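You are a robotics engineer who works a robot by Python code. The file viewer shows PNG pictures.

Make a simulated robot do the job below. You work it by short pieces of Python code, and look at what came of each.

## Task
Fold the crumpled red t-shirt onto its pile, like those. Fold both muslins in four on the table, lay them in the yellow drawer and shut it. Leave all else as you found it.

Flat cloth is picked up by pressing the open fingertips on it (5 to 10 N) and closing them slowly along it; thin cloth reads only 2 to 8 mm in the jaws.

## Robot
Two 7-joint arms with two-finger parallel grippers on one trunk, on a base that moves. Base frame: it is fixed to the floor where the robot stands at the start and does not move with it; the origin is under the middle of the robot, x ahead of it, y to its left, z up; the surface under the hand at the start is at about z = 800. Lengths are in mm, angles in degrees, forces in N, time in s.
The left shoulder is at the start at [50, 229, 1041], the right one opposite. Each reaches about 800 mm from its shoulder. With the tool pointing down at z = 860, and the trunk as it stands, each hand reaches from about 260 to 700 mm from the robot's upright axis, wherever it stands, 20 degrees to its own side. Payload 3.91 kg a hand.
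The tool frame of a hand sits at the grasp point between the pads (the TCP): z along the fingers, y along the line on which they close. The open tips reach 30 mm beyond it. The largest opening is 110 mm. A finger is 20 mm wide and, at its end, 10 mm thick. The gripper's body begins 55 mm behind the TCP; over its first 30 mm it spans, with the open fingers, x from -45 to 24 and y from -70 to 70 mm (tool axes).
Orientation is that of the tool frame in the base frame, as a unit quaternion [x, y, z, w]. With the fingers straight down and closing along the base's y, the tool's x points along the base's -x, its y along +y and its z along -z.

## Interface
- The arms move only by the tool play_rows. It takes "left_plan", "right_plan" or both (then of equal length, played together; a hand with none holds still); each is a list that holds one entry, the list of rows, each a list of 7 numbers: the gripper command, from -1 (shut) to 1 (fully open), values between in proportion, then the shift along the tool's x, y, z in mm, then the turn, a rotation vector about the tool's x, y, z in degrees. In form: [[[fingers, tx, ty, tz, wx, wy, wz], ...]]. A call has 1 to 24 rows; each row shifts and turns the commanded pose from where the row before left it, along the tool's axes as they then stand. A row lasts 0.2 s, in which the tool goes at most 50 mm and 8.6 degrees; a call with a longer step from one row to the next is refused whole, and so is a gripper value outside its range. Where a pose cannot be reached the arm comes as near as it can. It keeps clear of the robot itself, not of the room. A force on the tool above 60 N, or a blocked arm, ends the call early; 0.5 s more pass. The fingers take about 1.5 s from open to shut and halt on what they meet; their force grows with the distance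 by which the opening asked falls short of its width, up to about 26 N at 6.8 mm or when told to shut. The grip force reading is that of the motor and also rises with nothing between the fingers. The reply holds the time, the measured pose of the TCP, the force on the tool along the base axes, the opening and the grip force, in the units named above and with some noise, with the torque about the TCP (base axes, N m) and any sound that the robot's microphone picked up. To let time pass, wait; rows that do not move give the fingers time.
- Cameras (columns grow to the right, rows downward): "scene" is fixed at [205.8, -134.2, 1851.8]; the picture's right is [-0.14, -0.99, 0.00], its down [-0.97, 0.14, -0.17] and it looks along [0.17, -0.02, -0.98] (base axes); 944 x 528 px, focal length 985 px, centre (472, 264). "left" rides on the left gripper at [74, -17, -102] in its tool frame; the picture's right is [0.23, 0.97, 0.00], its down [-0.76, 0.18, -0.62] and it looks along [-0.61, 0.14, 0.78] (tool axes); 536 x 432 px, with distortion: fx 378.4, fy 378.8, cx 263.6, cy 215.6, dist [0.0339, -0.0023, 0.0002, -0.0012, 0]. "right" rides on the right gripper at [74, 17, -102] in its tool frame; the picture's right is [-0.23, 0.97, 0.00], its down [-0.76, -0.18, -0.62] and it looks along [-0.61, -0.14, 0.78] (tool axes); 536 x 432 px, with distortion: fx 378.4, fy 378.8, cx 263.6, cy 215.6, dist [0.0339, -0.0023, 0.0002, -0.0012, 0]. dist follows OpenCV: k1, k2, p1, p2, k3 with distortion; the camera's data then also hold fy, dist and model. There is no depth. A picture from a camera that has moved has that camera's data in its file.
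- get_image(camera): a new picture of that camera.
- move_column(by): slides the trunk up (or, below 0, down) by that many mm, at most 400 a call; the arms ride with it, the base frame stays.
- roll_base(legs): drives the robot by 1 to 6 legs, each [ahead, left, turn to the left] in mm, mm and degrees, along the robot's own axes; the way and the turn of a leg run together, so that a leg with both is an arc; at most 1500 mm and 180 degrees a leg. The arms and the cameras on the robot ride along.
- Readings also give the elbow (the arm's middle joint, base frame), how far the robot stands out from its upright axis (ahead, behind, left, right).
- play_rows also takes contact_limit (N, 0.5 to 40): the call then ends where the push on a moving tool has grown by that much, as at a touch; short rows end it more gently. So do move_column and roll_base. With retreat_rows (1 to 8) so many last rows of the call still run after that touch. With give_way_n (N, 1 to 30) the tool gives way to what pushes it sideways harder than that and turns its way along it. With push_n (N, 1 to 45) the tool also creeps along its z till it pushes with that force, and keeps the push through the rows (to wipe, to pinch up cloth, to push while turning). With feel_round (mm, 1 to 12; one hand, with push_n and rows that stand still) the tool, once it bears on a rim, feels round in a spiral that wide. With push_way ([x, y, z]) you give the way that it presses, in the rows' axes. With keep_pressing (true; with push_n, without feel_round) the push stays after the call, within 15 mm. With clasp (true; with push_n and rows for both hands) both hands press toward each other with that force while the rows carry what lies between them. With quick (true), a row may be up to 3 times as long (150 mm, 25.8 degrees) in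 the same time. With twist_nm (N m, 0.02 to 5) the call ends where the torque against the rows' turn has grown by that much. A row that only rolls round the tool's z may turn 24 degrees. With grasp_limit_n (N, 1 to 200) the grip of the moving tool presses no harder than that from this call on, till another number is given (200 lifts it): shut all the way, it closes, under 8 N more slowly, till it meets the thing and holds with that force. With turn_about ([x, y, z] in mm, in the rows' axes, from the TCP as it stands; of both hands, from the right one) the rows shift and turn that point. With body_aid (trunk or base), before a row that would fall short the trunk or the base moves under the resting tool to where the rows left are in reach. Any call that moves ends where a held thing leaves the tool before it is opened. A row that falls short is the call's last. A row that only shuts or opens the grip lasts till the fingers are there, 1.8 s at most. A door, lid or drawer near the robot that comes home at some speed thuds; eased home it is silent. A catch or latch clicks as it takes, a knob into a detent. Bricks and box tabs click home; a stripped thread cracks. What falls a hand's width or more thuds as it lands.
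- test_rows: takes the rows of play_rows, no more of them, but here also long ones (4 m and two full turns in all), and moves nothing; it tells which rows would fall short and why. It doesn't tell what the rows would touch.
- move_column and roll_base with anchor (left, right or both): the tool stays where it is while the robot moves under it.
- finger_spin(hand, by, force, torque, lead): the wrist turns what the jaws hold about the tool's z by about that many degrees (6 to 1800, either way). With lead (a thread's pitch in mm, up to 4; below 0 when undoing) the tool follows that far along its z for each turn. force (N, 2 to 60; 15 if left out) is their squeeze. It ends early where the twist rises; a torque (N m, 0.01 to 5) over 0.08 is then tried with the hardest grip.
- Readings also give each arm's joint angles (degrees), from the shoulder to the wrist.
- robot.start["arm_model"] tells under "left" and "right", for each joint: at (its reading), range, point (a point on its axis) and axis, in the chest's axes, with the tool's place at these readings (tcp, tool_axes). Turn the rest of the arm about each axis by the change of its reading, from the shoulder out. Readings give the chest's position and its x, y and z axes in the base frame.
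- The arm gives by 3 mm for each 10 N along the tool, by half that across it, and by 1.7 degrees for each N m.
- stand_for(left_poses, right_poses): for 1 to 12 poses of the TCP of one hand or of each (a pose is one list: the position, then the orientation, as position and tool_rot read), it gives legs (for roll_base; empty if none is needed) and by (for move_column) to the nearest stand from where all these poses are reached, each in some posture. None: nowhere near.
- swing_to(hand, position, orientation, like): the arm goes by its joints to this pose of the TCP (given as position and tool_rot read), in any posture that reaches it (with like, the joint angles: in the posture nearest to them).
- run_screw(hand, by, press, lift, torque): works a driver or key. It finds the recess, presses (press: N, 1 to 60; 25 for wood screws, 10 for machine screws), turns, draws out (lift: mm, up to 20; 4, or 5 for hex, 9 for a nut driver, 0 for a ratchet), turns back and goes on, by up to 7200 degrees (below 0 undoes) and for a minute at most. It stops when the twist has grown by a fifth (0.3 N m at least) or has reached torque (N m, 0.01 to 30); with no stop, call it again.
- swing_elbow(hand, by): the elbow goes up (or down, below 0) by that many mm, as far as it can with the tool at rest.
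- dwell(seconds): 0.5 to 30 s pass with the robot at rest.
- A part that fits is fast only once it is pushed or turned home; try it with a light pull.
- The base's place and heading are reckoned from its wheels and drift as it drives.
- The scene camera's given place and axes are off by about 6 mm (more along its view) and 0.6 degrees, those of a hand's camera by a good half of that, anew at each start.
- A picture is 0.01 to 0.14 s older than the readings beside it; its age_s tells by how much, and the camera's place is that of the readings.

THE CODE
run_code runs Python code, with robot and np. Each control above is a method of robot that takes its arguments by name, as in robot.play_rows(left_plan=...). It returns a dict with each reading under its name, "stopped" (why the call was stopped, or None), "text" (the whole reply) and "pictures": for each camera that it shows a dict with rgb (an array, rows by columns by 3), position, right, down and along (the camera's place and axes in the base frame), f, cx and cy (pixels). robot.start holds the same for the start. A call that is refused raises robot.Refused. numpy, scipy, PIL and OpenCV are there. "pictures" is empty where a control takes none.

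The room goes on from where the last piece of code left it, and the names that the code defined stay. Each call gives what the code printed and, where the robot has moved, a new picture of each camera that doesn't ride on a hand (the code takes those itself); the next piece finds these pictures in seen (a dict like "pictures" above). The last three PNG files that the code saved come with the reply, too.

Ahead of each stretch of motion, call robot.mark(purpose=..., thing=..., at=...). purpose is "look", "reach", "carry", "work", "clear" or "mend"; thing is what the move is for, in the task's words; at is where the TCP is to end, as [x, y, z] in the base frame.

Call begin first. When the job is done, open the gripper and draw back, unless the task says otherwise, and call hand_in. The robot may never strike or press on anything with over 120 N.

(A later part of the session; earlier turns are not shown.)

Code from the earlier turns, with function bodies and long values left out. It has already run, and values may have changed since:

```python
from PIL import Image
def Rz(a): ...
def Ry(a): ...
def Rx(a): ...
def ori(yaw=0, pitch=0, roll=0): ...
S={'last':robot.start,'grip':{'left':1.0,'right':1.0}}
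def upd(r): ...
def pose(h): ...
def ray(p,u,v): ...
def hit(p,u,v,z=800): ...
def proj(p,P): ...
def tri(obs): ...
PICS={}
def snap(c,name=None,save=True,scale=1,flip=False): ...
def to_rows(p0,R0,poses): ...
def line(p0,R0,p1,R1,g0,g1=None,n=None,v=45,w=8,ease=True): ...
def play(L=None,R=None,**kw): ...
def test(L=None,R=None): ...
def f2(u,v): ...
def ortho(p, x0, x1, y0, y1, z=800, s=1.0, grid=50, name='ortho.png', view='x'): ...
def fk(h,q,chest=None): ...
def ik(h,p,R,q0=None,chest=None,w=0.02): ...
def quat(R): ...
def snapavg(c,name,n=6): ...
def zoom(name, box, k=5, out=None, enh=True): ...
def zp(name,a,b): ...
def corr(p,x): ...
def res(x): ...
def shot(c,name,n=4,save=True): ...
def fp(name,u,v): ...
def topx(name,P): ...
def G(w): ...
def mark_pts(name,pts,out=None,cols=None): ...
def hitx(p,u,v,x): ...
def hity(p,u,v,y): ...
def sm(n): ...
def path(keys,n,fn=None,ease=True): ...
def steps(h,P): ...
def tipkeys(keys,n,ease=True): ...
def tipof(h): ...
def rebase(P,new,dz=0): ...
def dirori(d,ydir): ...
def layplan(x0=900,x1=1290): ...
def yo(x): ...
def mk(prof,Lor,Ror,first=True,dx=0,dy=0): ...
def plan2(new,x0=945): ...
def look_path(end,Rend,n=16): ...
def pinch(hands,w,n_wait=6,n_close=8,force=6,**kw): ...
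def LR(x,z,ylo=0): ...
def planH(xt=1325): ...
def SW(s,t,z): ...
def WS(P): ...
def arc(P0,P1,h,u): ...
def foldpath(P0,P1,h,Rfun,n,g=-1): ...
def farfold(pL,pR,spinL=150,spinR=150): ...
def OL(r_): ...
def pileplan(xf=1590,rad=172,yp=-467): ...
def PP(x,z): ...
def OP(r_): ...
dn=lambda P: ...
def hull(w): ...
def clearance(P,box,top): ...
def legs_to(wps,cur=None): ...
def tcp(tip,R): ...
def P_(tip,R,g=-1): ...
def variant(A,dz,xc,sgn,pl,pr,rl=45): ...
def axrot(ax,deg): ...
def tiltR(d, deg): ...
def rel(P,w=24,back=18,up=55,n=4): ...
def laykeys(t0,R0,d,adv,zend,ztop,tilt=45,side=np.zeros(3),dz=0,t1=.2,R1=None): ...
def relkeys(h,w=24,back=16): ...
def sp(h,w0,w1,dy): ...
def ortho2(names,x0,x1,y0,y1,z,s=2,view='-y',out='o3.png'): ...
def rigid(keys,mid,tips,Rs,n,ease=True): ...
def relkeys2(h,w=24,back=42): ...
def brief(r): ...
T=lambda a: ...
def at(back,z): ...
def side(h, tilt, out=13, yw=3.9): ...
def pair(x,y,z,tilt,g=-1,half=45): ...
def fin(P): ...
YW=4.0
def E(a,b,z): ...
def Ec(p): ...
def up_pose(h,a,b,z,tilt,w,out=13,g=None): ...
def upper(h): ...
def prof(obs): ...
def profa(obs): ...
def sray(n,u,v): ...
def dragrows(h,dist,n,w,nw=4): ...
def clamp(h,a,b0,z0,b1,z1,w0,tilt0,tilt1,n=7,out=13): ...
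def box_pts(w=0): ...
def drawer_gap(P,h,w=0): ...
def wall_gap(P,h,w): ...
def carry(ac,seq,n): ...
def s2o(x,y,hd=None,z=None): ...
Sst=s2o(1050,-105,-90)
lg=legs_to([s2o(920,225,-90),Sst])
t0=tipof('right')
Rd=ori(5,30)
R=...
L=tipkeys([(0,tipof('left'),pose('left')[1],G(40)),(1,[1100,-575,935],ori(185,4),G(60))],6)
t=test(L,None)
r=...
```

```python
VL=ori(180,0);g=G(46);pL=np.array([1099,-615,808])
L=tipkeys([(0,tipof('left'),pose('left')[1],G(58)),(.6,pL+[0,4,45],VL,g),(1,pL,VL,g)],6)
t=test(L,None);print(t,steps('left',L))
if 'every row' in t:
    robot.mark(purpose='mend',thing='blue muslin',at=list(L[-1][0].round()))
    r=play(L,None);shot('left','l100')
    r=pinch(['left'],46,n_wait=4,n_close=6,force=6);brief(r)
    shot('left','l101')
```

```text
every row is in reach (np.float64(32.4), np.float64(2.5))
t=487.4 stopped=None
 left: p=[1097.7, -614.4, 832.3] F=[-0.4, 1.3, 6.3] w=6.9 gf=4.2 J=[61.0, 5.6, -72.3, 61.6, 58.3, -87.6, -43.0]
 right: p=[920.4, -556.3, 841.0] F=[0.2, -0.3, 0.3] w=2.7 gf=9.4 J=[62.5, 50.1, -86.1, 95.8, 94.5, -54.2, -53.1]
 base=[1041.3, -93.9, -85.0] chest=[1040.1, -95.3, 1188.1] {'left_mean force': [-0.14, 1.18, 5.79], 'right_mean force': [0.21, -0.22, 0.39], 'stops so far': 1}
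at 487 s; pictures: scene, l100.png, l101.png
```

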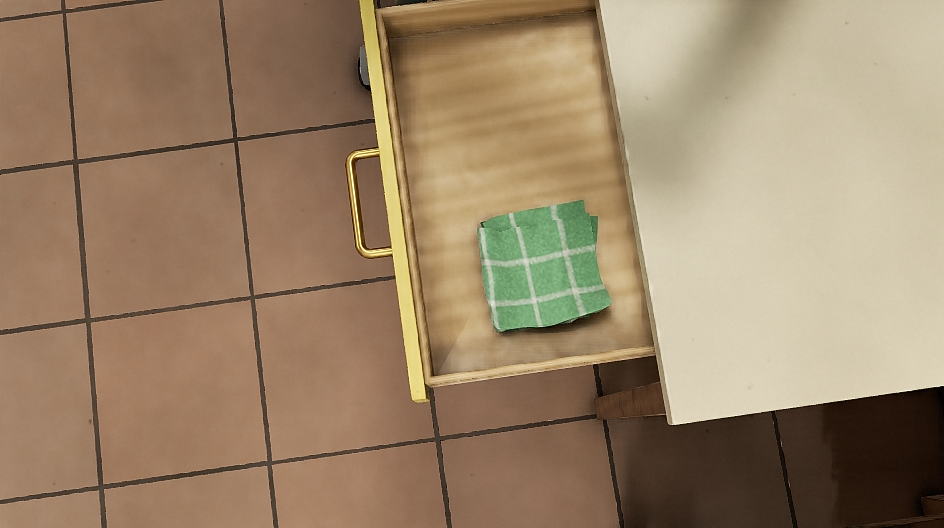

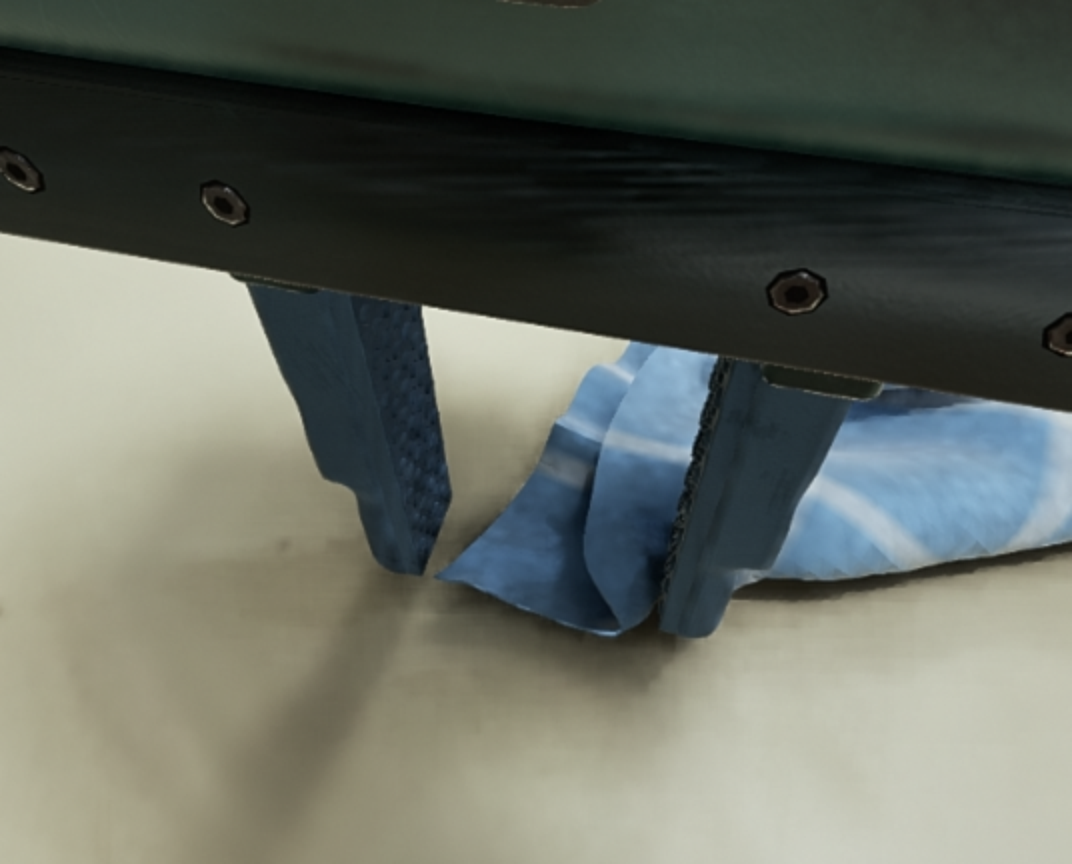

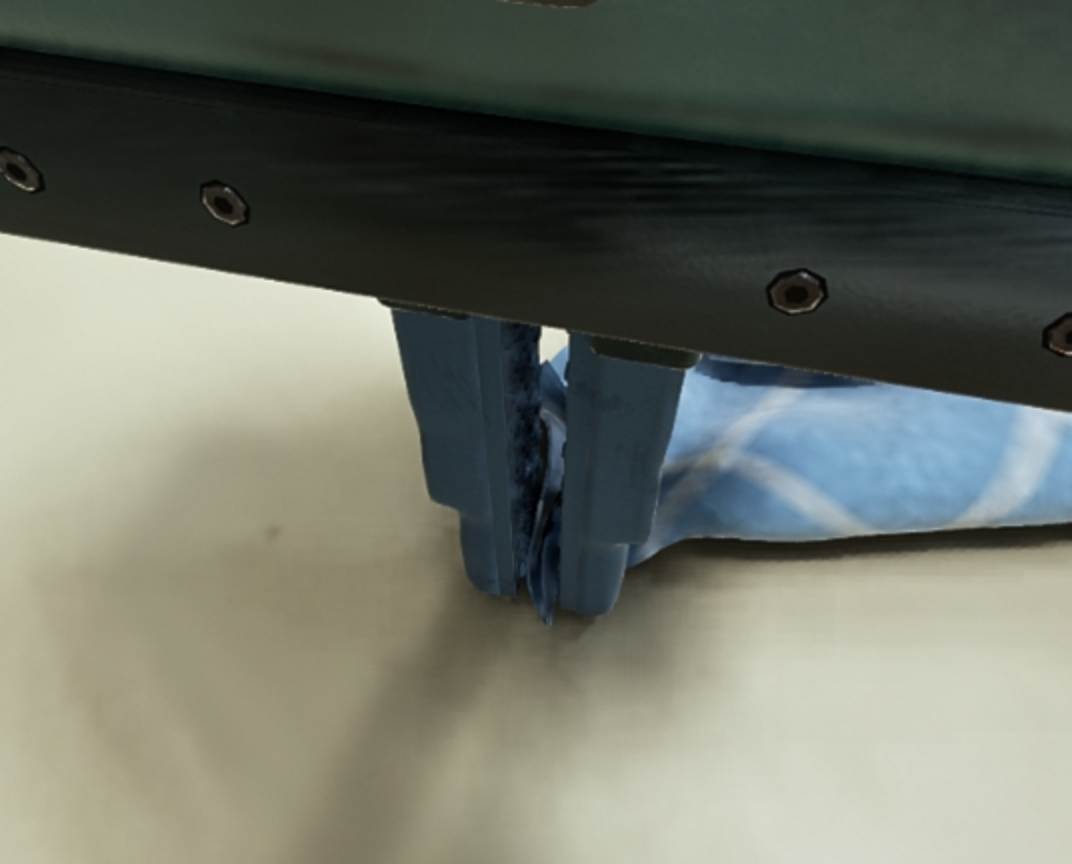

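```python
tl,tr=tipof('left'),tipof('right')
L=[(*pose('left'),-1)]*2+tipkeys([(0,tl,pose('left')[1],-1),(.3,[1075,-600,920],ori(180,8),-1),(1,[1085,-590,1185],ori(182,30),-1)],15)
R=[(*pose('right'),G(30))]*2+tipkeys([(0,tr,pose('right')[1],G(30)),(.3,[905,-557,870],ori(5,32),G(46)),(1,[860,-575,1000],ori(3,42),G(70))],15)
t=test(L,R);print(t,steps('left',L),steps('right',R))
if 'every row' in t:
    robot.mark(purpose='mend',thing='blue muslin',at=list(L[-1][0].round()))
    r=play(L,R);brief(r)
    shot('right','r102');shot('left','l102')
```

```text
every row is in reach (np.float64(30.2), np.float64(2.4)) (np.float64(15.8), np.float64(1.1))
t=491.7 stopped=None
 left: p=[1098.0, -590.5, 1209.2] F=[0.0, 0.3, -0.3] w=2.1 gf=25.5 J=[88.5, 15.3, -49.7, 76.3, 95.0, -103.0, -29.2]
 right: p=[839.2, -578.4, 1021.9] F=[0.2, -0.1, -0.2] w=69.9 gf=0.1 J=[72.8, 65.5, -72.2, 97.2, 120.1, -71.4, -63.0]
 base=[1041.2, -93.9, -85.0] chest=[1040.3, -95.9, 1187.3] {'stops so far': 1}
at 492 s; pictures: scene, r102.png, l102.png
```

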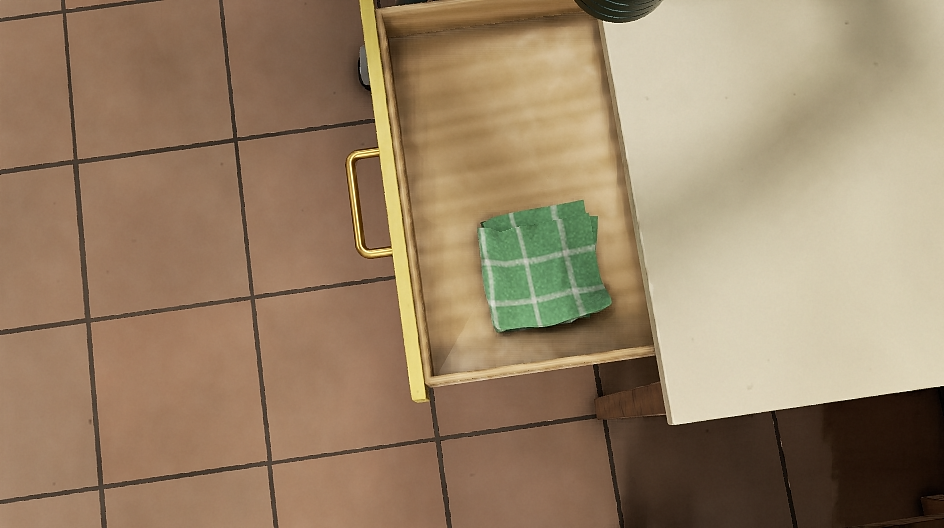

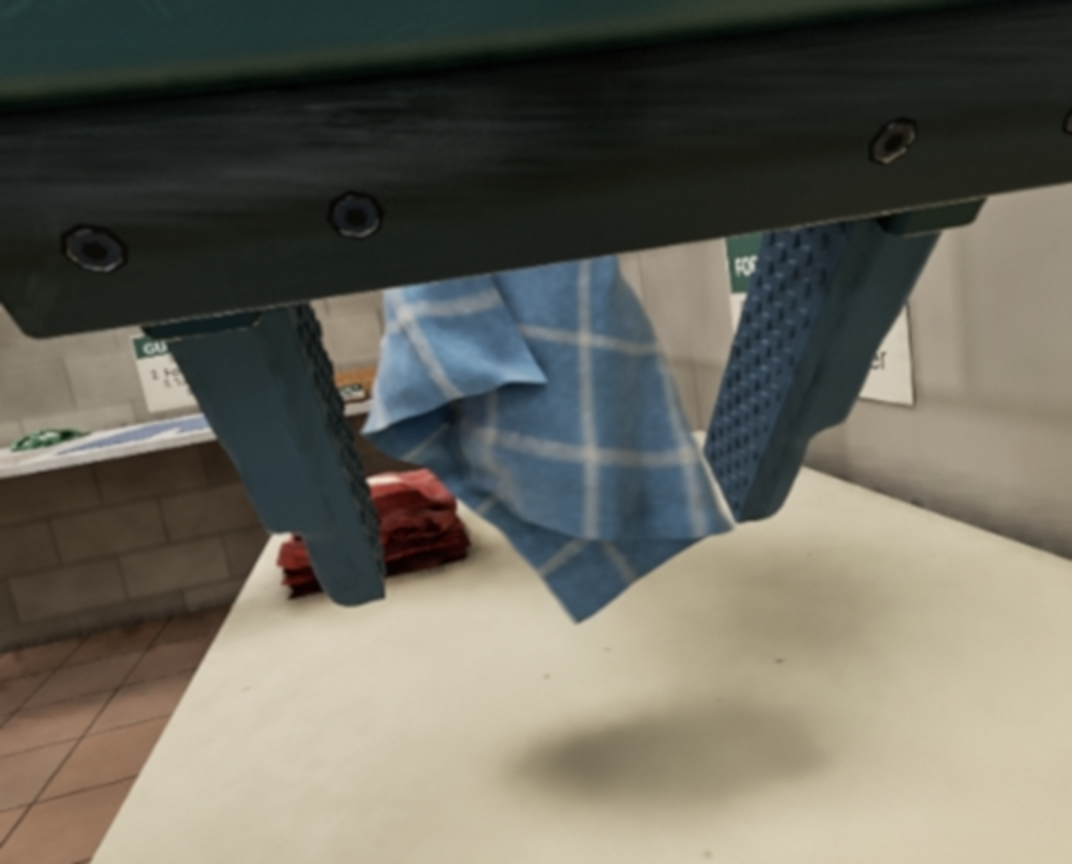

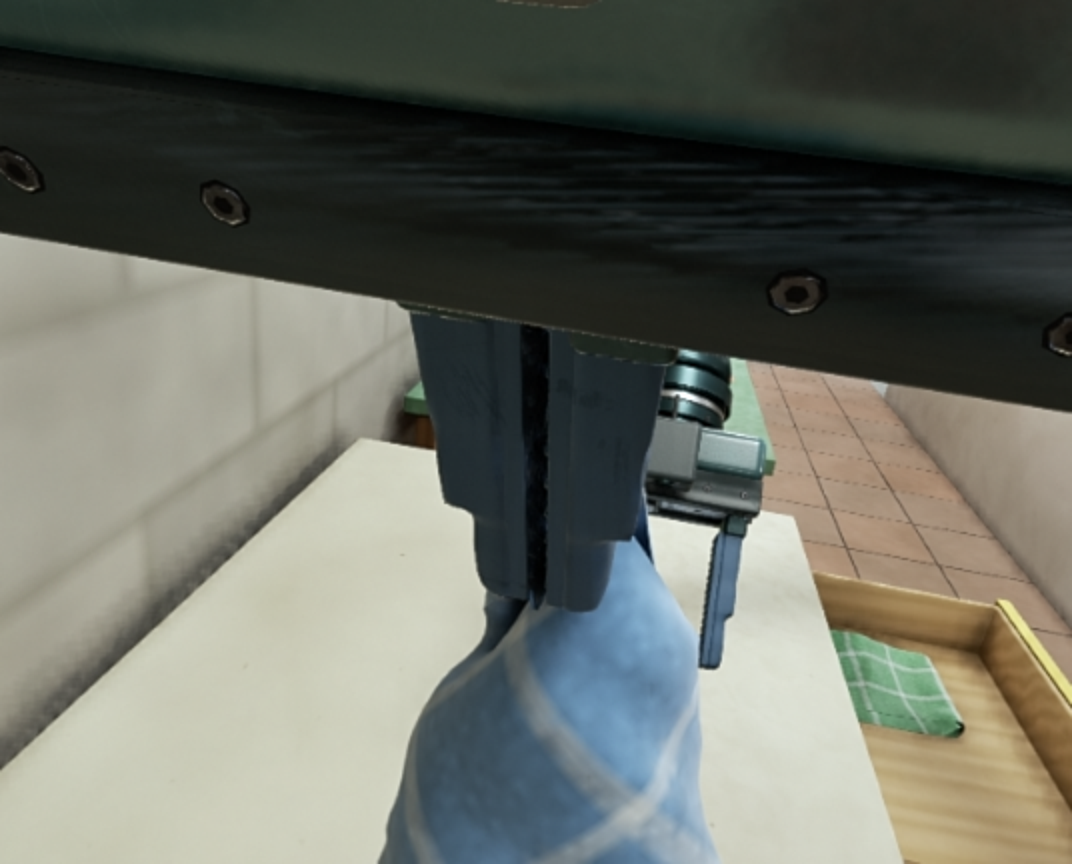

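```python
import inspect
shot('right','r103'); shot('left','l103'); shot('scene','s103')
```

```text
at 494 s; pictures: r103.png, l103.png, s103.png
```

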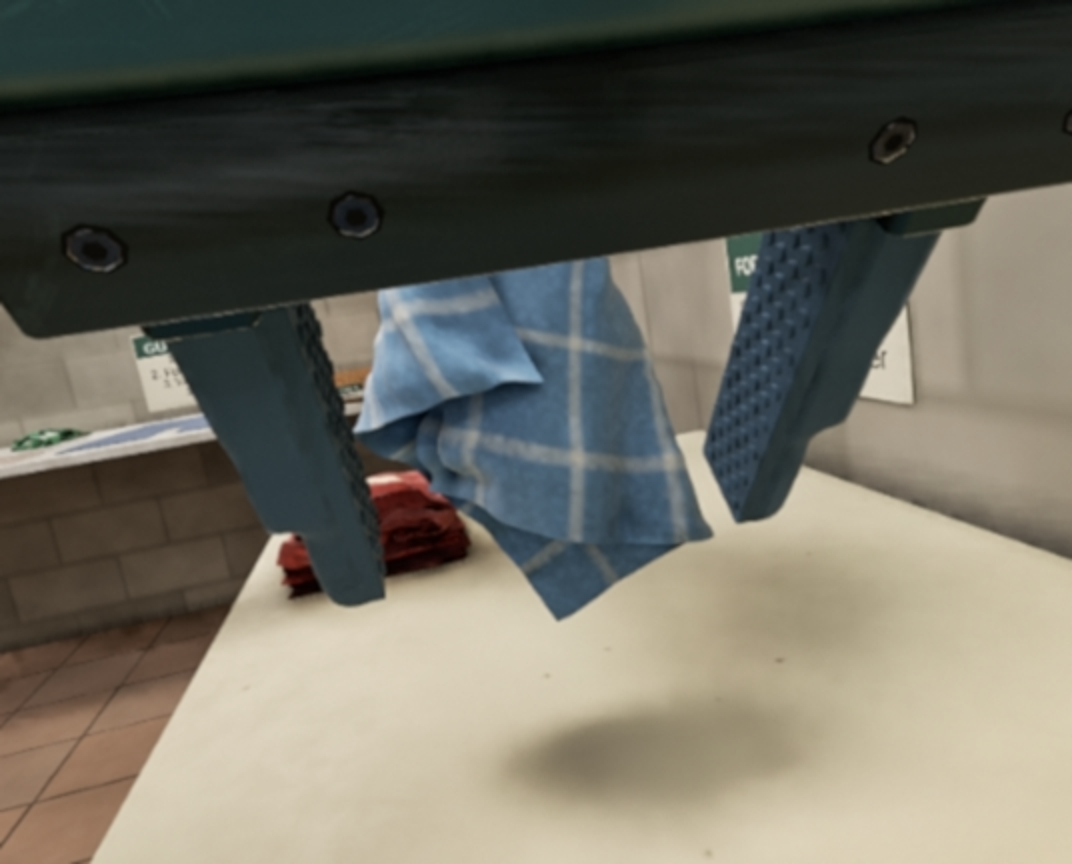

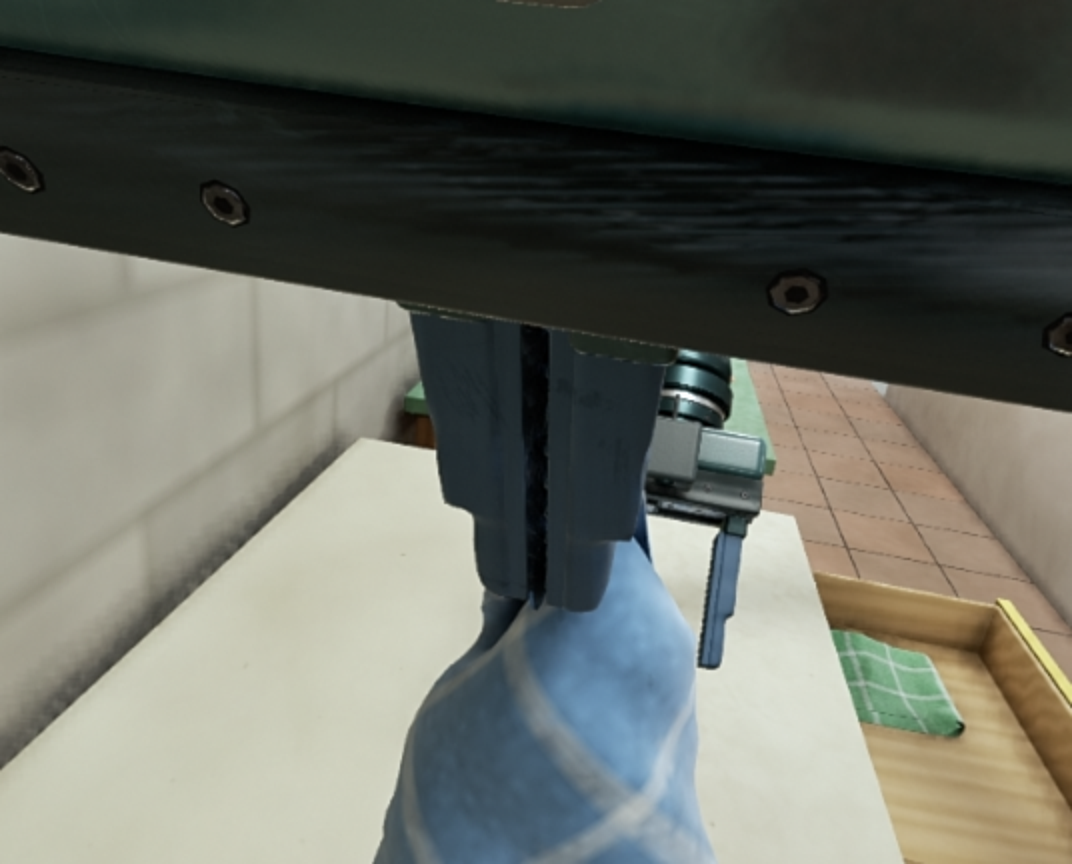

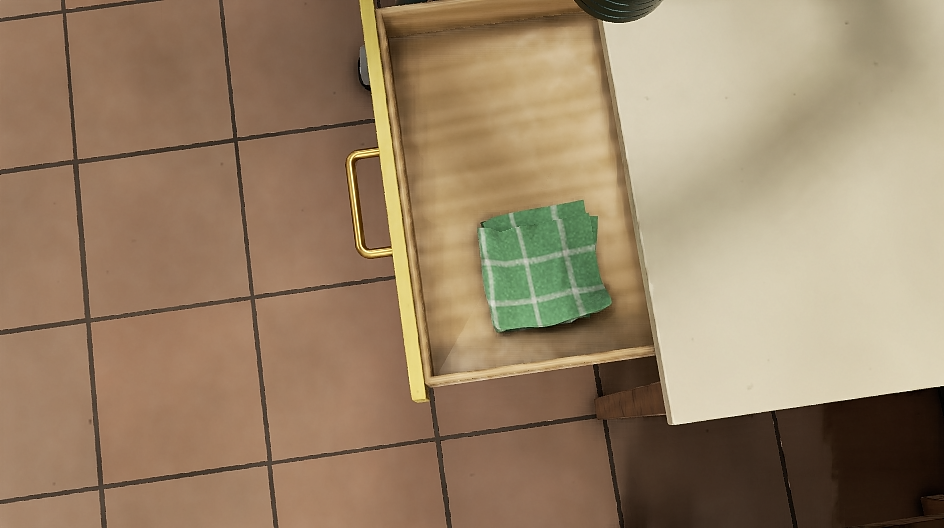

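```python
np.set_printoptions(precision=3,suppress=True)
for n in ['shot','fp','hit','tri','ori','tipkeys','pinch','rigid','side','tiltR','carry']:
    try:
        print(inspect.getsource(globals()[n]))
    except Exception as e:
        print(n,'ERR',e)
for h in ['left','right']:
    print(h,pose(h),tipof(h))
print(ori(0,0).as_matrix() if hasattr(ori(0,0),'as_matrix') else ori(0,0))
print(ori(0,42).as_matrix() if hasattr(ori(0,0),'as_matrix') else ori(0,42))
print(ori(0,0,30).as_matrix() if hasattr(ori(0,0),'as_matrix') else ori(0,0,30))
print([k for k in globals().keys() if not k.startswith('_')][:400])
```

```text
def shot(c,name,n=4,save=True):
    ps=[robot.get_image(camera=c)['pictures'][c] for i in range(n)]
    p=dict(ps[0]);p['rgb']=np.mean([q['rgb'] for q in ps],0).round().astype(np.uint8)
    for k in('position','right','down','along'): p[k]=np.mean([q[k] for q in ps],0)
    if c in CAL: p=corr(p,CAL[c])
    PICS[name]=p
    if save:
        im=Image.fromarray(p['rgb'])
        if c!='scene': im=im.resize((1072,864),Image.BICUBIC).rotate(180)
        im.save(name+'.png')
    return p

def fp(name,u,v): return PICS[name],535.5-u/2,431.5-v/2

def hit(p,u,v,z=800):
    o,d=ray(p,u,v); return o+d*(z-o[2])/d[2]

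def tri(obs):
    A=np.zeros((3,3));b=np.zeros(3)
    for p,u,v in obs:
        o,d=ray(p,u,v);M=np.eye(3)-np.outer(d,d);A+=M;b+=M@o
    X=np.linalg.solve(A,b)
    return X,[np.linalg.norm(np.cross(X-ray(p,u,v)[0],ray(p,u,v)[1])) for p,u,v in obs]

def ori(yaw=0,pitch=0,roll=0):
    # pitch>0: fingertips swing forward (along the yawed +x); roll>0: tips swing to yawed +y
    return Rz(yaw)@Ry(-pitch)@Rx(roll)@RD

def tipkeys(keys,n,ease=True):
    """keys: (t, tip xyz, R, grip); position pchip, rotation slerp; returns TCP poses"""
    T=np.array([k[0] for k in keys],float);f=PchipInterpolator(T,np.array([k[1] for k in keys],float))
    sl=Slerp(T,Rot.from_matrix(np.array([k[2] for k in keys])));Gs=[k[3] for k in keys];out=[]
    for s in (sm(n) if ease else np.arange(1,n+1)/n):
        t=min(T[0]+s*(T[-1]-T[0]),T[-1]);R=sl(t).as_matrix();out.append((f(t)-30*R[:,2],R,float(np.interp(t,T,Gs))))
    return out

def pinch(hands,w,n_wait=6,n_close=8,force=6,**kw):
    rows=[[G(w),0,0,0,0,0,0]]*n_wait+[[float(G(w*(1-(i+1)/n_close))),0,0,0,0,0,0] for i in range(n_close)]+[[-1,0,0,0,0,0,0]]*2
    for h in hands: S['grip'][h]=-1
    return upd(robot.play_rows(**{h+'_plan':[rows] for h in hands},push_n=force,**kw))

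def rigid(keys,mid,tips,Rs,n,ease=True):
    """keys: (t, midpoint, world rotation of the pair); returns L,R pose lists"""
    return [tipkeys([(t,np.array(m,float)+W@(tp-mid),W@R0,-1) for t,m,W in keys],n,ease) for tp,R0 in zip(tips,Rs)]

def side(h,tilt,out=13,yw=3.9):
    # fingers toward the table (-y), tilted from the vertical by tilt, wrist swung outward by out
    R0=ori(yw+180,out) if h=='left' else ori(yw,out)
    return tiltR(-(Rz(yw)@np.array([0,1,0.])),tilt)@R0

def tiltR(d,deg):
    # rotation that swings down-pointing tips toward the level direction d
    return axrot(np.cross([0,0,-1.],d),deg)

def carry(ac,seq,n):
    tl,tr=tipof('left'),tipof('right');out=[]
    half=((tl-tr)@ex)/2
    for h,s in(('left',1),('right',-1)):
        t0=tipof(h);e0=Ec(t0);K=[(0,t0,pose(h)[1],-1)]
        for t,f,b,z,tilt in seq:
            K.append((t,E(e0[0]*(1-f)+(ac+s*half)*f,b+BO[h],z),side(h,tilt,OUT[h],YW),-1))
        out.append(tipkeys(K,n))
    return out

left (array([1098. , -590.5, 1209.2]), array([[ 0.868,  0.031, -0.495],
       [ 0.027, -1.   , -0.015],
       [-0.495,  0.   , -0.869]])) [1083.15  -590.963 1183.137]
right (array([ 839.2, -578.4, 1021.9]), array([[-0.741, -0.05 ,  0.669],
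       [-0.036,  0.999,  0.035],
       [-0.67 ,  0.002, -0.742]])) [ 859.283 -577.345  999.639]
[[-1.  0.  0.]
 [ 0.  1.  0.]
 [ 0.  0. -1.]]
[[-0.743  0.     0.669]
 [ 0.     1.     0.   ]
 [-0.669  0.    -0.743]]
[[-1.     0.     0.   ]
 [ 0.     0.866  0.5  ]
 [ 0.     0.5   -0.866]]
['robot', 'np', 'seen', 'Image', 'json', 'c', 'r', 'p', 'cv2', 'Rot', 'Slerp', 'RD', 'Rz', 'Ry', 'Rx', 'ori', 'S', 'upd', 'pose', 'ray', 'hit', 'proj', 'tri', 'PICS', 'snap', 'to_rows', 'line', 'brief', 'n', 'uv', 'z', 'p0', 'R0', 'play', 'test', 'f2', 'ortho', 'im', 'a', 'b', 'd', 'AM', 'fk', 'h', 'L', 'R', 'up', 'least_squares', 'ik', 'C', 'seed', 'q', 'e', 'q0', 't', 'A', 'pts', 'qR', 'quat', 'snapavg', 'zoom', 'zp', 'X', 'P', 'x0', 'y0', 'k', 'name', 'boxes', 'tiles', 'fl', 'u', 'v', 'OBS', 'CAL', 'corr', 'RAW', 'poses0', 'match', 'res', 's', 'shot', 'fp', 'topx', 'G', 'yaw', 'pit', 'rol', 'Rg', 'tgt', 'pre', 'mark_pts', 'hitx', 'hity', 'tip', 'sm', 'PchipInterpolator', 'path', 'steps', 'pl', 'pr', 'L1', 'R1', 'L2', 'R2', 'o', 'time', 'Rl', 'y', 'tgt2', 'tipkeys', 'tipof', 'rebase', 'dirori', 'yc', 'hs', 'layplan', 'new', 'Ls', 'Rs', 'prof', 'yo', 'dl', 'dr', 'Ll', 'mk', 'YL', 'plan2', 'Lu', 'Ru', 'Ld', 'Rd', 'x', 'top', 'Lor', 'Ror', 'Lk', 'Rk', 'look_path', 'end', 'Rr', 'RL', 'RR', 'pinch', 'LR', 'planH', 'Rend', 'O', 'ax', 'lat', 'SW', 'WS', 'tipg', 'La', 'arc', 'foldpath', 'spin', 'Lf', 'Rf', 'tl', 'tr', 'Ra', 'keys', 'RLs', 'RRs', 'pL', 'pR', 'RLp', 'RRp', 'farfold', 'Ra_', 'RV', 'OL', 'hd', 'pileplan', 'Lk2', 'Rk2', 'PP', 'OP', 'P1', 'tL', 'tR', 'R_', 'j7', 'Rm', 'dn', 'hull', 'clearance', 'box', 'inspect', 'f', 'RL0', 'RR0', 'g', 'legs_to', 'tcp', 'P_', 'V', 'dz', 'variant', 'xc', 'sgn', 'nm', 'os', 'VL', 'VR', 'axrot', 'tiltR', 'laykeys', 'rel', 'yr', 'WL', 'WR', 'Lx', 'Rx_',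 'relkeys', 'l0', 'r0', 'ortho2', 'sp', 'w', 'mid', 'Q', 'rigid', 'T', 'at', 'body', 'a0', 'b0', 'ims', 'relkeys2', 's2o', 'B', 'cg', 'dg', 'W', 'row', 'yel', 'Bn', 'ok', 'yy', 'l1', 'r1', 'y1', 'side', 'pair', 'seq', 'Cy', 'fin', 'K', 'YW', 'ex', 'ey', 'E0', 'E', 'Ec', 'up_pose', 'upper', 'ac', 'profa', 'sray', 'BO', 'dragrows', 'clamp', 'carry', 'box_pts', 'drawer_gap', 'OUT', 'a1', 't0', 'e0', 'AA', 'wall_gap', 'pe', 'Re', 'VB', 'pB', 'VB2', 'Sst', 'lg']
at 494 s; pictures: none, as the robot has not moved
```

```python
tl=tipof('left')
for nm,uv in dict(B=(543,381),fold=(358,432),C=(560,620),far=(712,537),AB=(495,275)).items():
    o,d=ray(*fp('r103',*uv))
    print(nm,[ (np.round(o+d*(x-o[0])/d[0]),round(np.linalg.norm(o+d*(x-o[0])/d[0]-tl))) for x in (1020,1050,1080,1110)])
print(S.keys())
print({k:v for k,v in S.items() if k not in('pictures',)} if len(str(S))<3000 else '')
zoom_=Image.open('r103.png').crop((330,230,750,650)).resize((1050,1050),Image.BICUBIC);zoom_.save('z.png')
```

```text
B [(array([1020., -596., 1009.]), 186), (array([1050., -599., 1005.]), 181), (array([1080., -602., 1002.]), 182), (array([1110., -605.,  998.]), 187)]
fold [(array([1020., -519., 1001.]), 206), (array([1050., -514.,  997.]), 204), (array([1080., -510.,  992.]), 207), (array([1110., -505.,  988.]), 215)]
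C [(array([1020., -587.,  905.]), 285), (array([1050., -589.,  892.]), 294), (array([1080., -591.,  878.]), 305), (array([1110., -593.,  864.]), 320)]
far [(array([1020., -658.,  929.]), 270), (array([1050., -667.,  918.]), 278), (array([1080., -676.,  907.]), 289), (array([1110., -685.,  896.]), 304)]
AB [(array([1020., -583., 1054.]), 144), (array([1050., -585., 1054.]), 133), (array([1080., -587., 1055.]), 128), (array([1110., -589., 1056.]), 130)]
dict_keys(['last', 'grip', 'zl2', 'zr2', 'zr3', 'zl6', 'zl8', 'zl9', 'zr12', 'zr11', 'zr14', 'zr15', 'zr16', 'zr17', 'zl24', 'zl39', 'zr47'])
{'last': {'stopped': None, 'text': "t: 491.7\nleft_position: [1098.0, -590.5, 1209.2]\nleft_tool_rot: [0.966, 0.015, -0.256, 0.004]\nleft_wrist_force: [0.0, 0.3, -0.3]\nleft_moment: [-0.07, 0.02, 0.0]\nleft_width: 2.1\nleft_finger_force: 25.5\nleft_joint angles: [88.5, 15.3, -49.7, 76.3, 95.0, -103.0, -29.2]\nleft_elbow: [1365.9, -422.9, 1193.3]\nright_position: [839.2, -578.4, 1021.9]\nright_tool_rot: [-0.023, 0.933, 0.01, 0.359]\nright_wrist_force: [0.2, -0.1, -0.2]\nright_moment: [0.0, -0.01, -0.01]\nright_width: 69.9\nright_finger_force: 0.1\nright_joint angles: [72.8, 65.5, -72.2, 97.2, 120.1, -71.4, -63.0]\nright_elbow: [555.1, -329.1, 1149.8]\nleft joints allow a turn about the tool's z of: [140.0, -200.0]\nright joints allow a turn about the tool's z of: [240.0, -110.0]\ntrunk travel left (down, up): [-408.0, 95.0]\nrobot x, y, heading: [1041.2, -93.9, -85.0]\nstands out: [560.0, 300.0, 370.0, 570.0]\nchest position: [1040.3, -95.9, 1187.3]\nchest axes: [[0.0852, -0.9964, 0.0], [0.9964, 0.0852, 0.0001], [-0.0001, 0.0, 1.0]]\nstops so far: 1", 't': 491.7, 'left_position': [1098.0, -590.5, 1209.2], 'left_tool_rot': [0.966, 0.015, -0.256, 0.004], 'left_wrist_force': [0.0, 0.3, -0.3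], 'left_moment': [-0.07, 0.02, 0.0], 'left_width': 2.1, 'left_finger_force': 25.5, 'left_joint angles': [88.5, 15.3, -49.7, 76.3, 95.0, -103.0, -29.2], 'left_elbow': [1365.9, -422.9, 1193.3], 'right_position': [839.2, -578.4, 1021.9], 'right_tool_rot': [-0.023, 0.933, 0.01, 0.359], 'right_wrist_force': [0.2, -0.1, -0.2], 'right_moment': [0.0, -0.01, -0.01], 'right_width': 69.9, 'right_finger_force': 0.1, 'right_joint angles': [72.8, 65.5, -72.2, 97.2, 120.1, -71.4, -63.0], 'right_elbow': [555.1, -329.1, 1149.8], "left joints allow a turn about the tool's z of": [140.0, -200.0], "right joints allow a turn about the tool's z of": [240.0, -110.0], 'trunk travel left (down, up)': [-408.0, 95.0], 'robot x, y, heading': [1041.2, -93.9, -85.0], 'stands out': [560.0, 300.0, 370.0, 570.0], 'chest position': [1040.3, -95.9, 1187.3], 'chest axes': [[0.0852, -0.9964, 0.0], [0.9964, 0.0852, 0.0001], [-0.0001, 0.0, 1.0]], 'stops so far': 1, 'pictures': {}}, 'grip': {'left': -1.0, 'right': 0.2727272727272727}, 'zl2': (280, 175, 6), 'zr2': (5, 135, 5), 'zr3': (165, 220, 5), 'zl6': (150, 145, 4), 'zl8': (125, 140, 5), 'zl9': (190, 160, 4), 'zr12': (260, 115, 3), 'zr11': (120, 125, 6), 'zr14': (170, 115, 4), 'zr15': (170, 120, 3), 'zr16': (200, 125, 3), 'zr17': (175, 125, 3), 'zl24': (280, 180, 3), 'zl39': (165, 235, 5), 'zr47': (105, 120, 5)}
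at 494 s; pictures: z.png
```

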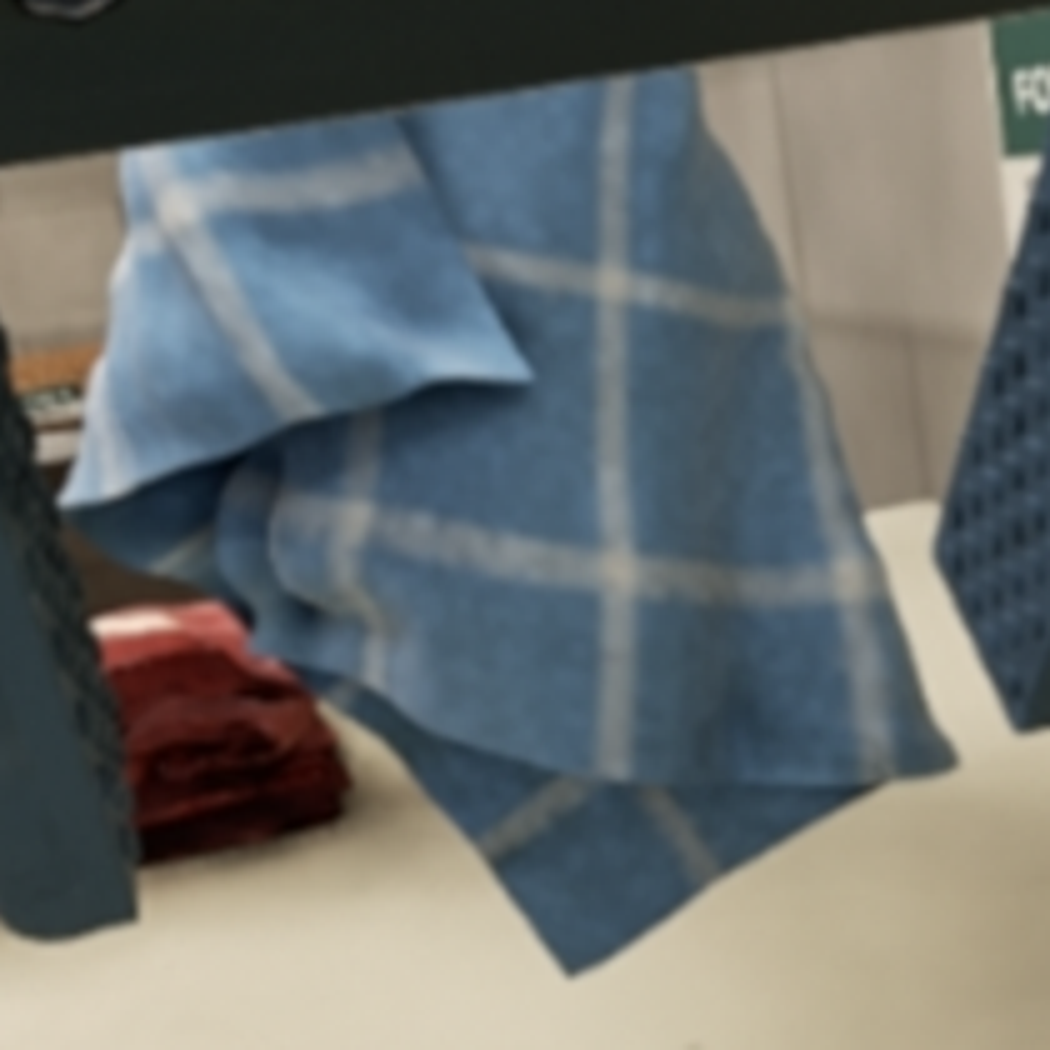

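```python
ks=list(PICS.keys())[-16:]
print(ks)
for k in ks: print(k,np.round(PICS[k]['position']),PICS[k]['along'])
ks2=[k for k in ks if k[0] in 'lr'][-12:-2]
W_=Image.new('RGB',(536*3,432*4))
for i,k in enumerate(ks2):
    im=Image.fromarray(PICS[k]['rgb']).rotate(180)
    W_.paste(im,((i%3)*536,(i//3)*432))
print(ks2)
W_.save('z.png')
```

```text
['l95', 'r96', 'l96', 's96', 'r97', 'l97', 'r98', 'l98', 'l99', 'l100', 'l101', 'r102', 'l102', 'r103', 'l103', 's103']
l95 [ 779. -205. 1007.] [-0.765 -0.276 -0.583]
r96 [ 428. -247. 1178.] [ 0.919 -0.082 -0.385]
l96 [ 779. -205. 1007.] [-0.765 -0.276 -0.583]
s96 [ 206. -134. 1852.] [ 0.172 -0.025 -0.985]
r97 [1016. -573. 1177.] [ 0.918 -0.102 -0.384]
l97 [1368. -539. 1007.] [-0.771 -0.258 -0.583]
r98 [ 800. -546.  889.] [ 0.923 -0.062 -0.38 ]
l98 [1369. -539. 1007.] [-0.771 -0.258 -0.583]
l99 [1180. -553. 1062.] [-0.646 -0.201 -0.736]
l100 [1172. -601.  940.] [-0.613 -0.137 -0.779]
l101 [1171. -600.  934.] [-0.616 -0.141 -0.775]
r102 [ 712. -565. 1044.] [ 0.98  -0.09  -0.179]
l102 [1211. -573. 1261.] [-0.911 -0.17  -0.375]
r103 [ 712. -565. 1044.] [ 0.98  -0.09  -0.179]
l103 [1211. -573. 1261.] [-0.911 -0.17  -0.375]
s103 [ 206. -134. 1852.] [ 0.172 -0.025 -0.985]
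['l96', 'r97', 'l97', 'r98', 'l98', 'l99', 'l100', 'l101', 'r102', 'l102']
at 494 s; pictures: z.png
```

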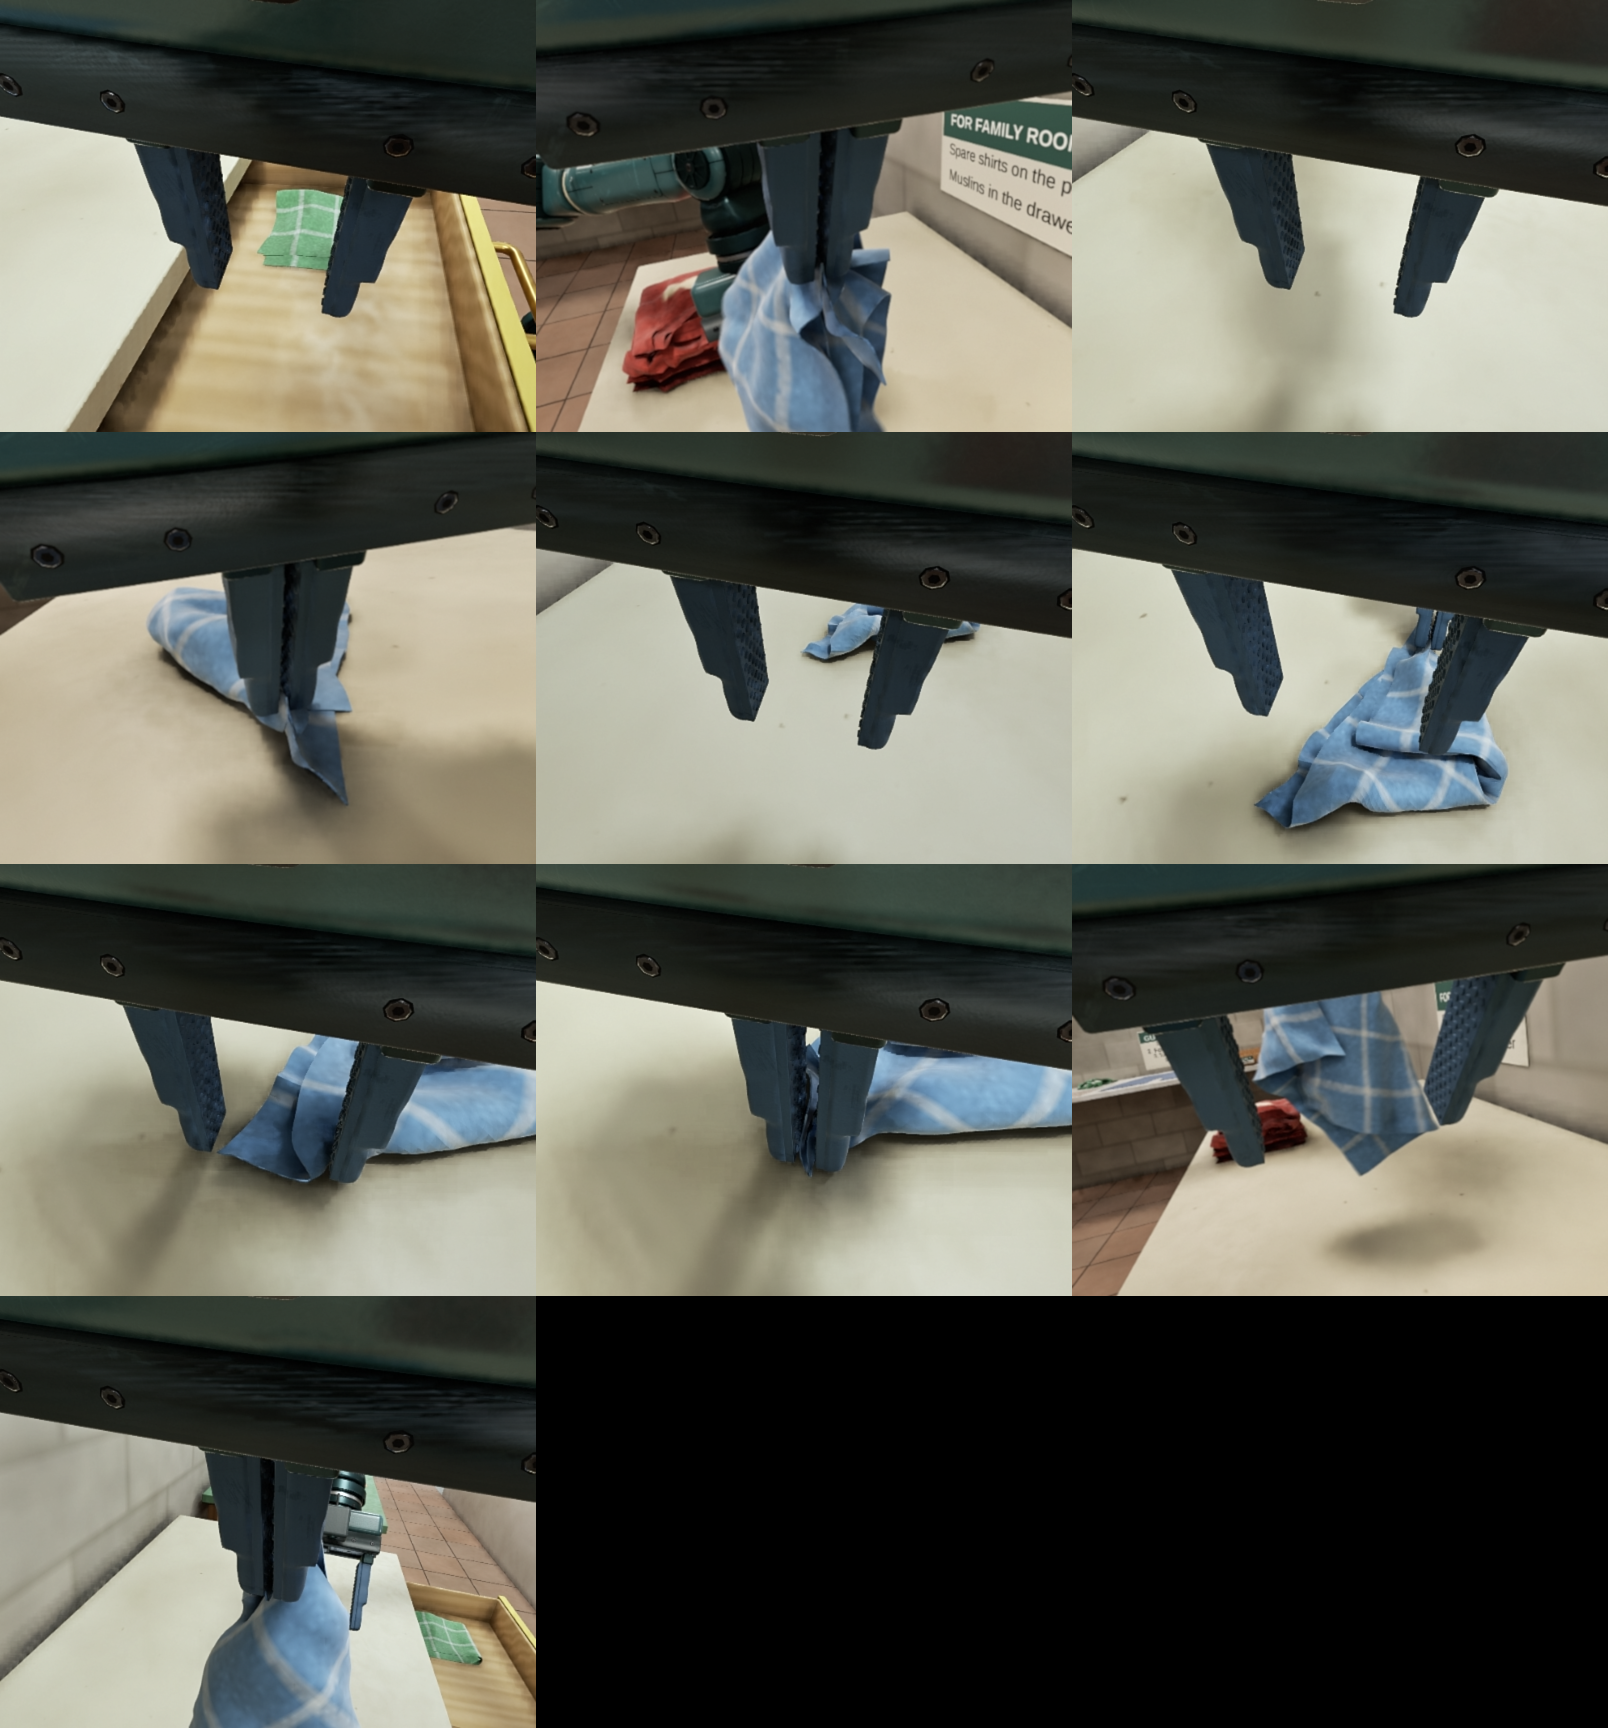

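```python
def crop(k,box,s):
    im=Image.fromarray(PICS[k]['rgb']).rotate(180).crop(box)
    return im.resize((im.width*s,im.height*s),Image.BICUBIC)
crop('l99',(170,190,450,410),4).save('z1.png')
crop('l100',(180,150,460,350),4).save('z2.png')
crop('l101',(180,150,460,350),4).save('z3.png')
```

```text
at 494 s; pictures: z1.png, z2.png, z3.png
```

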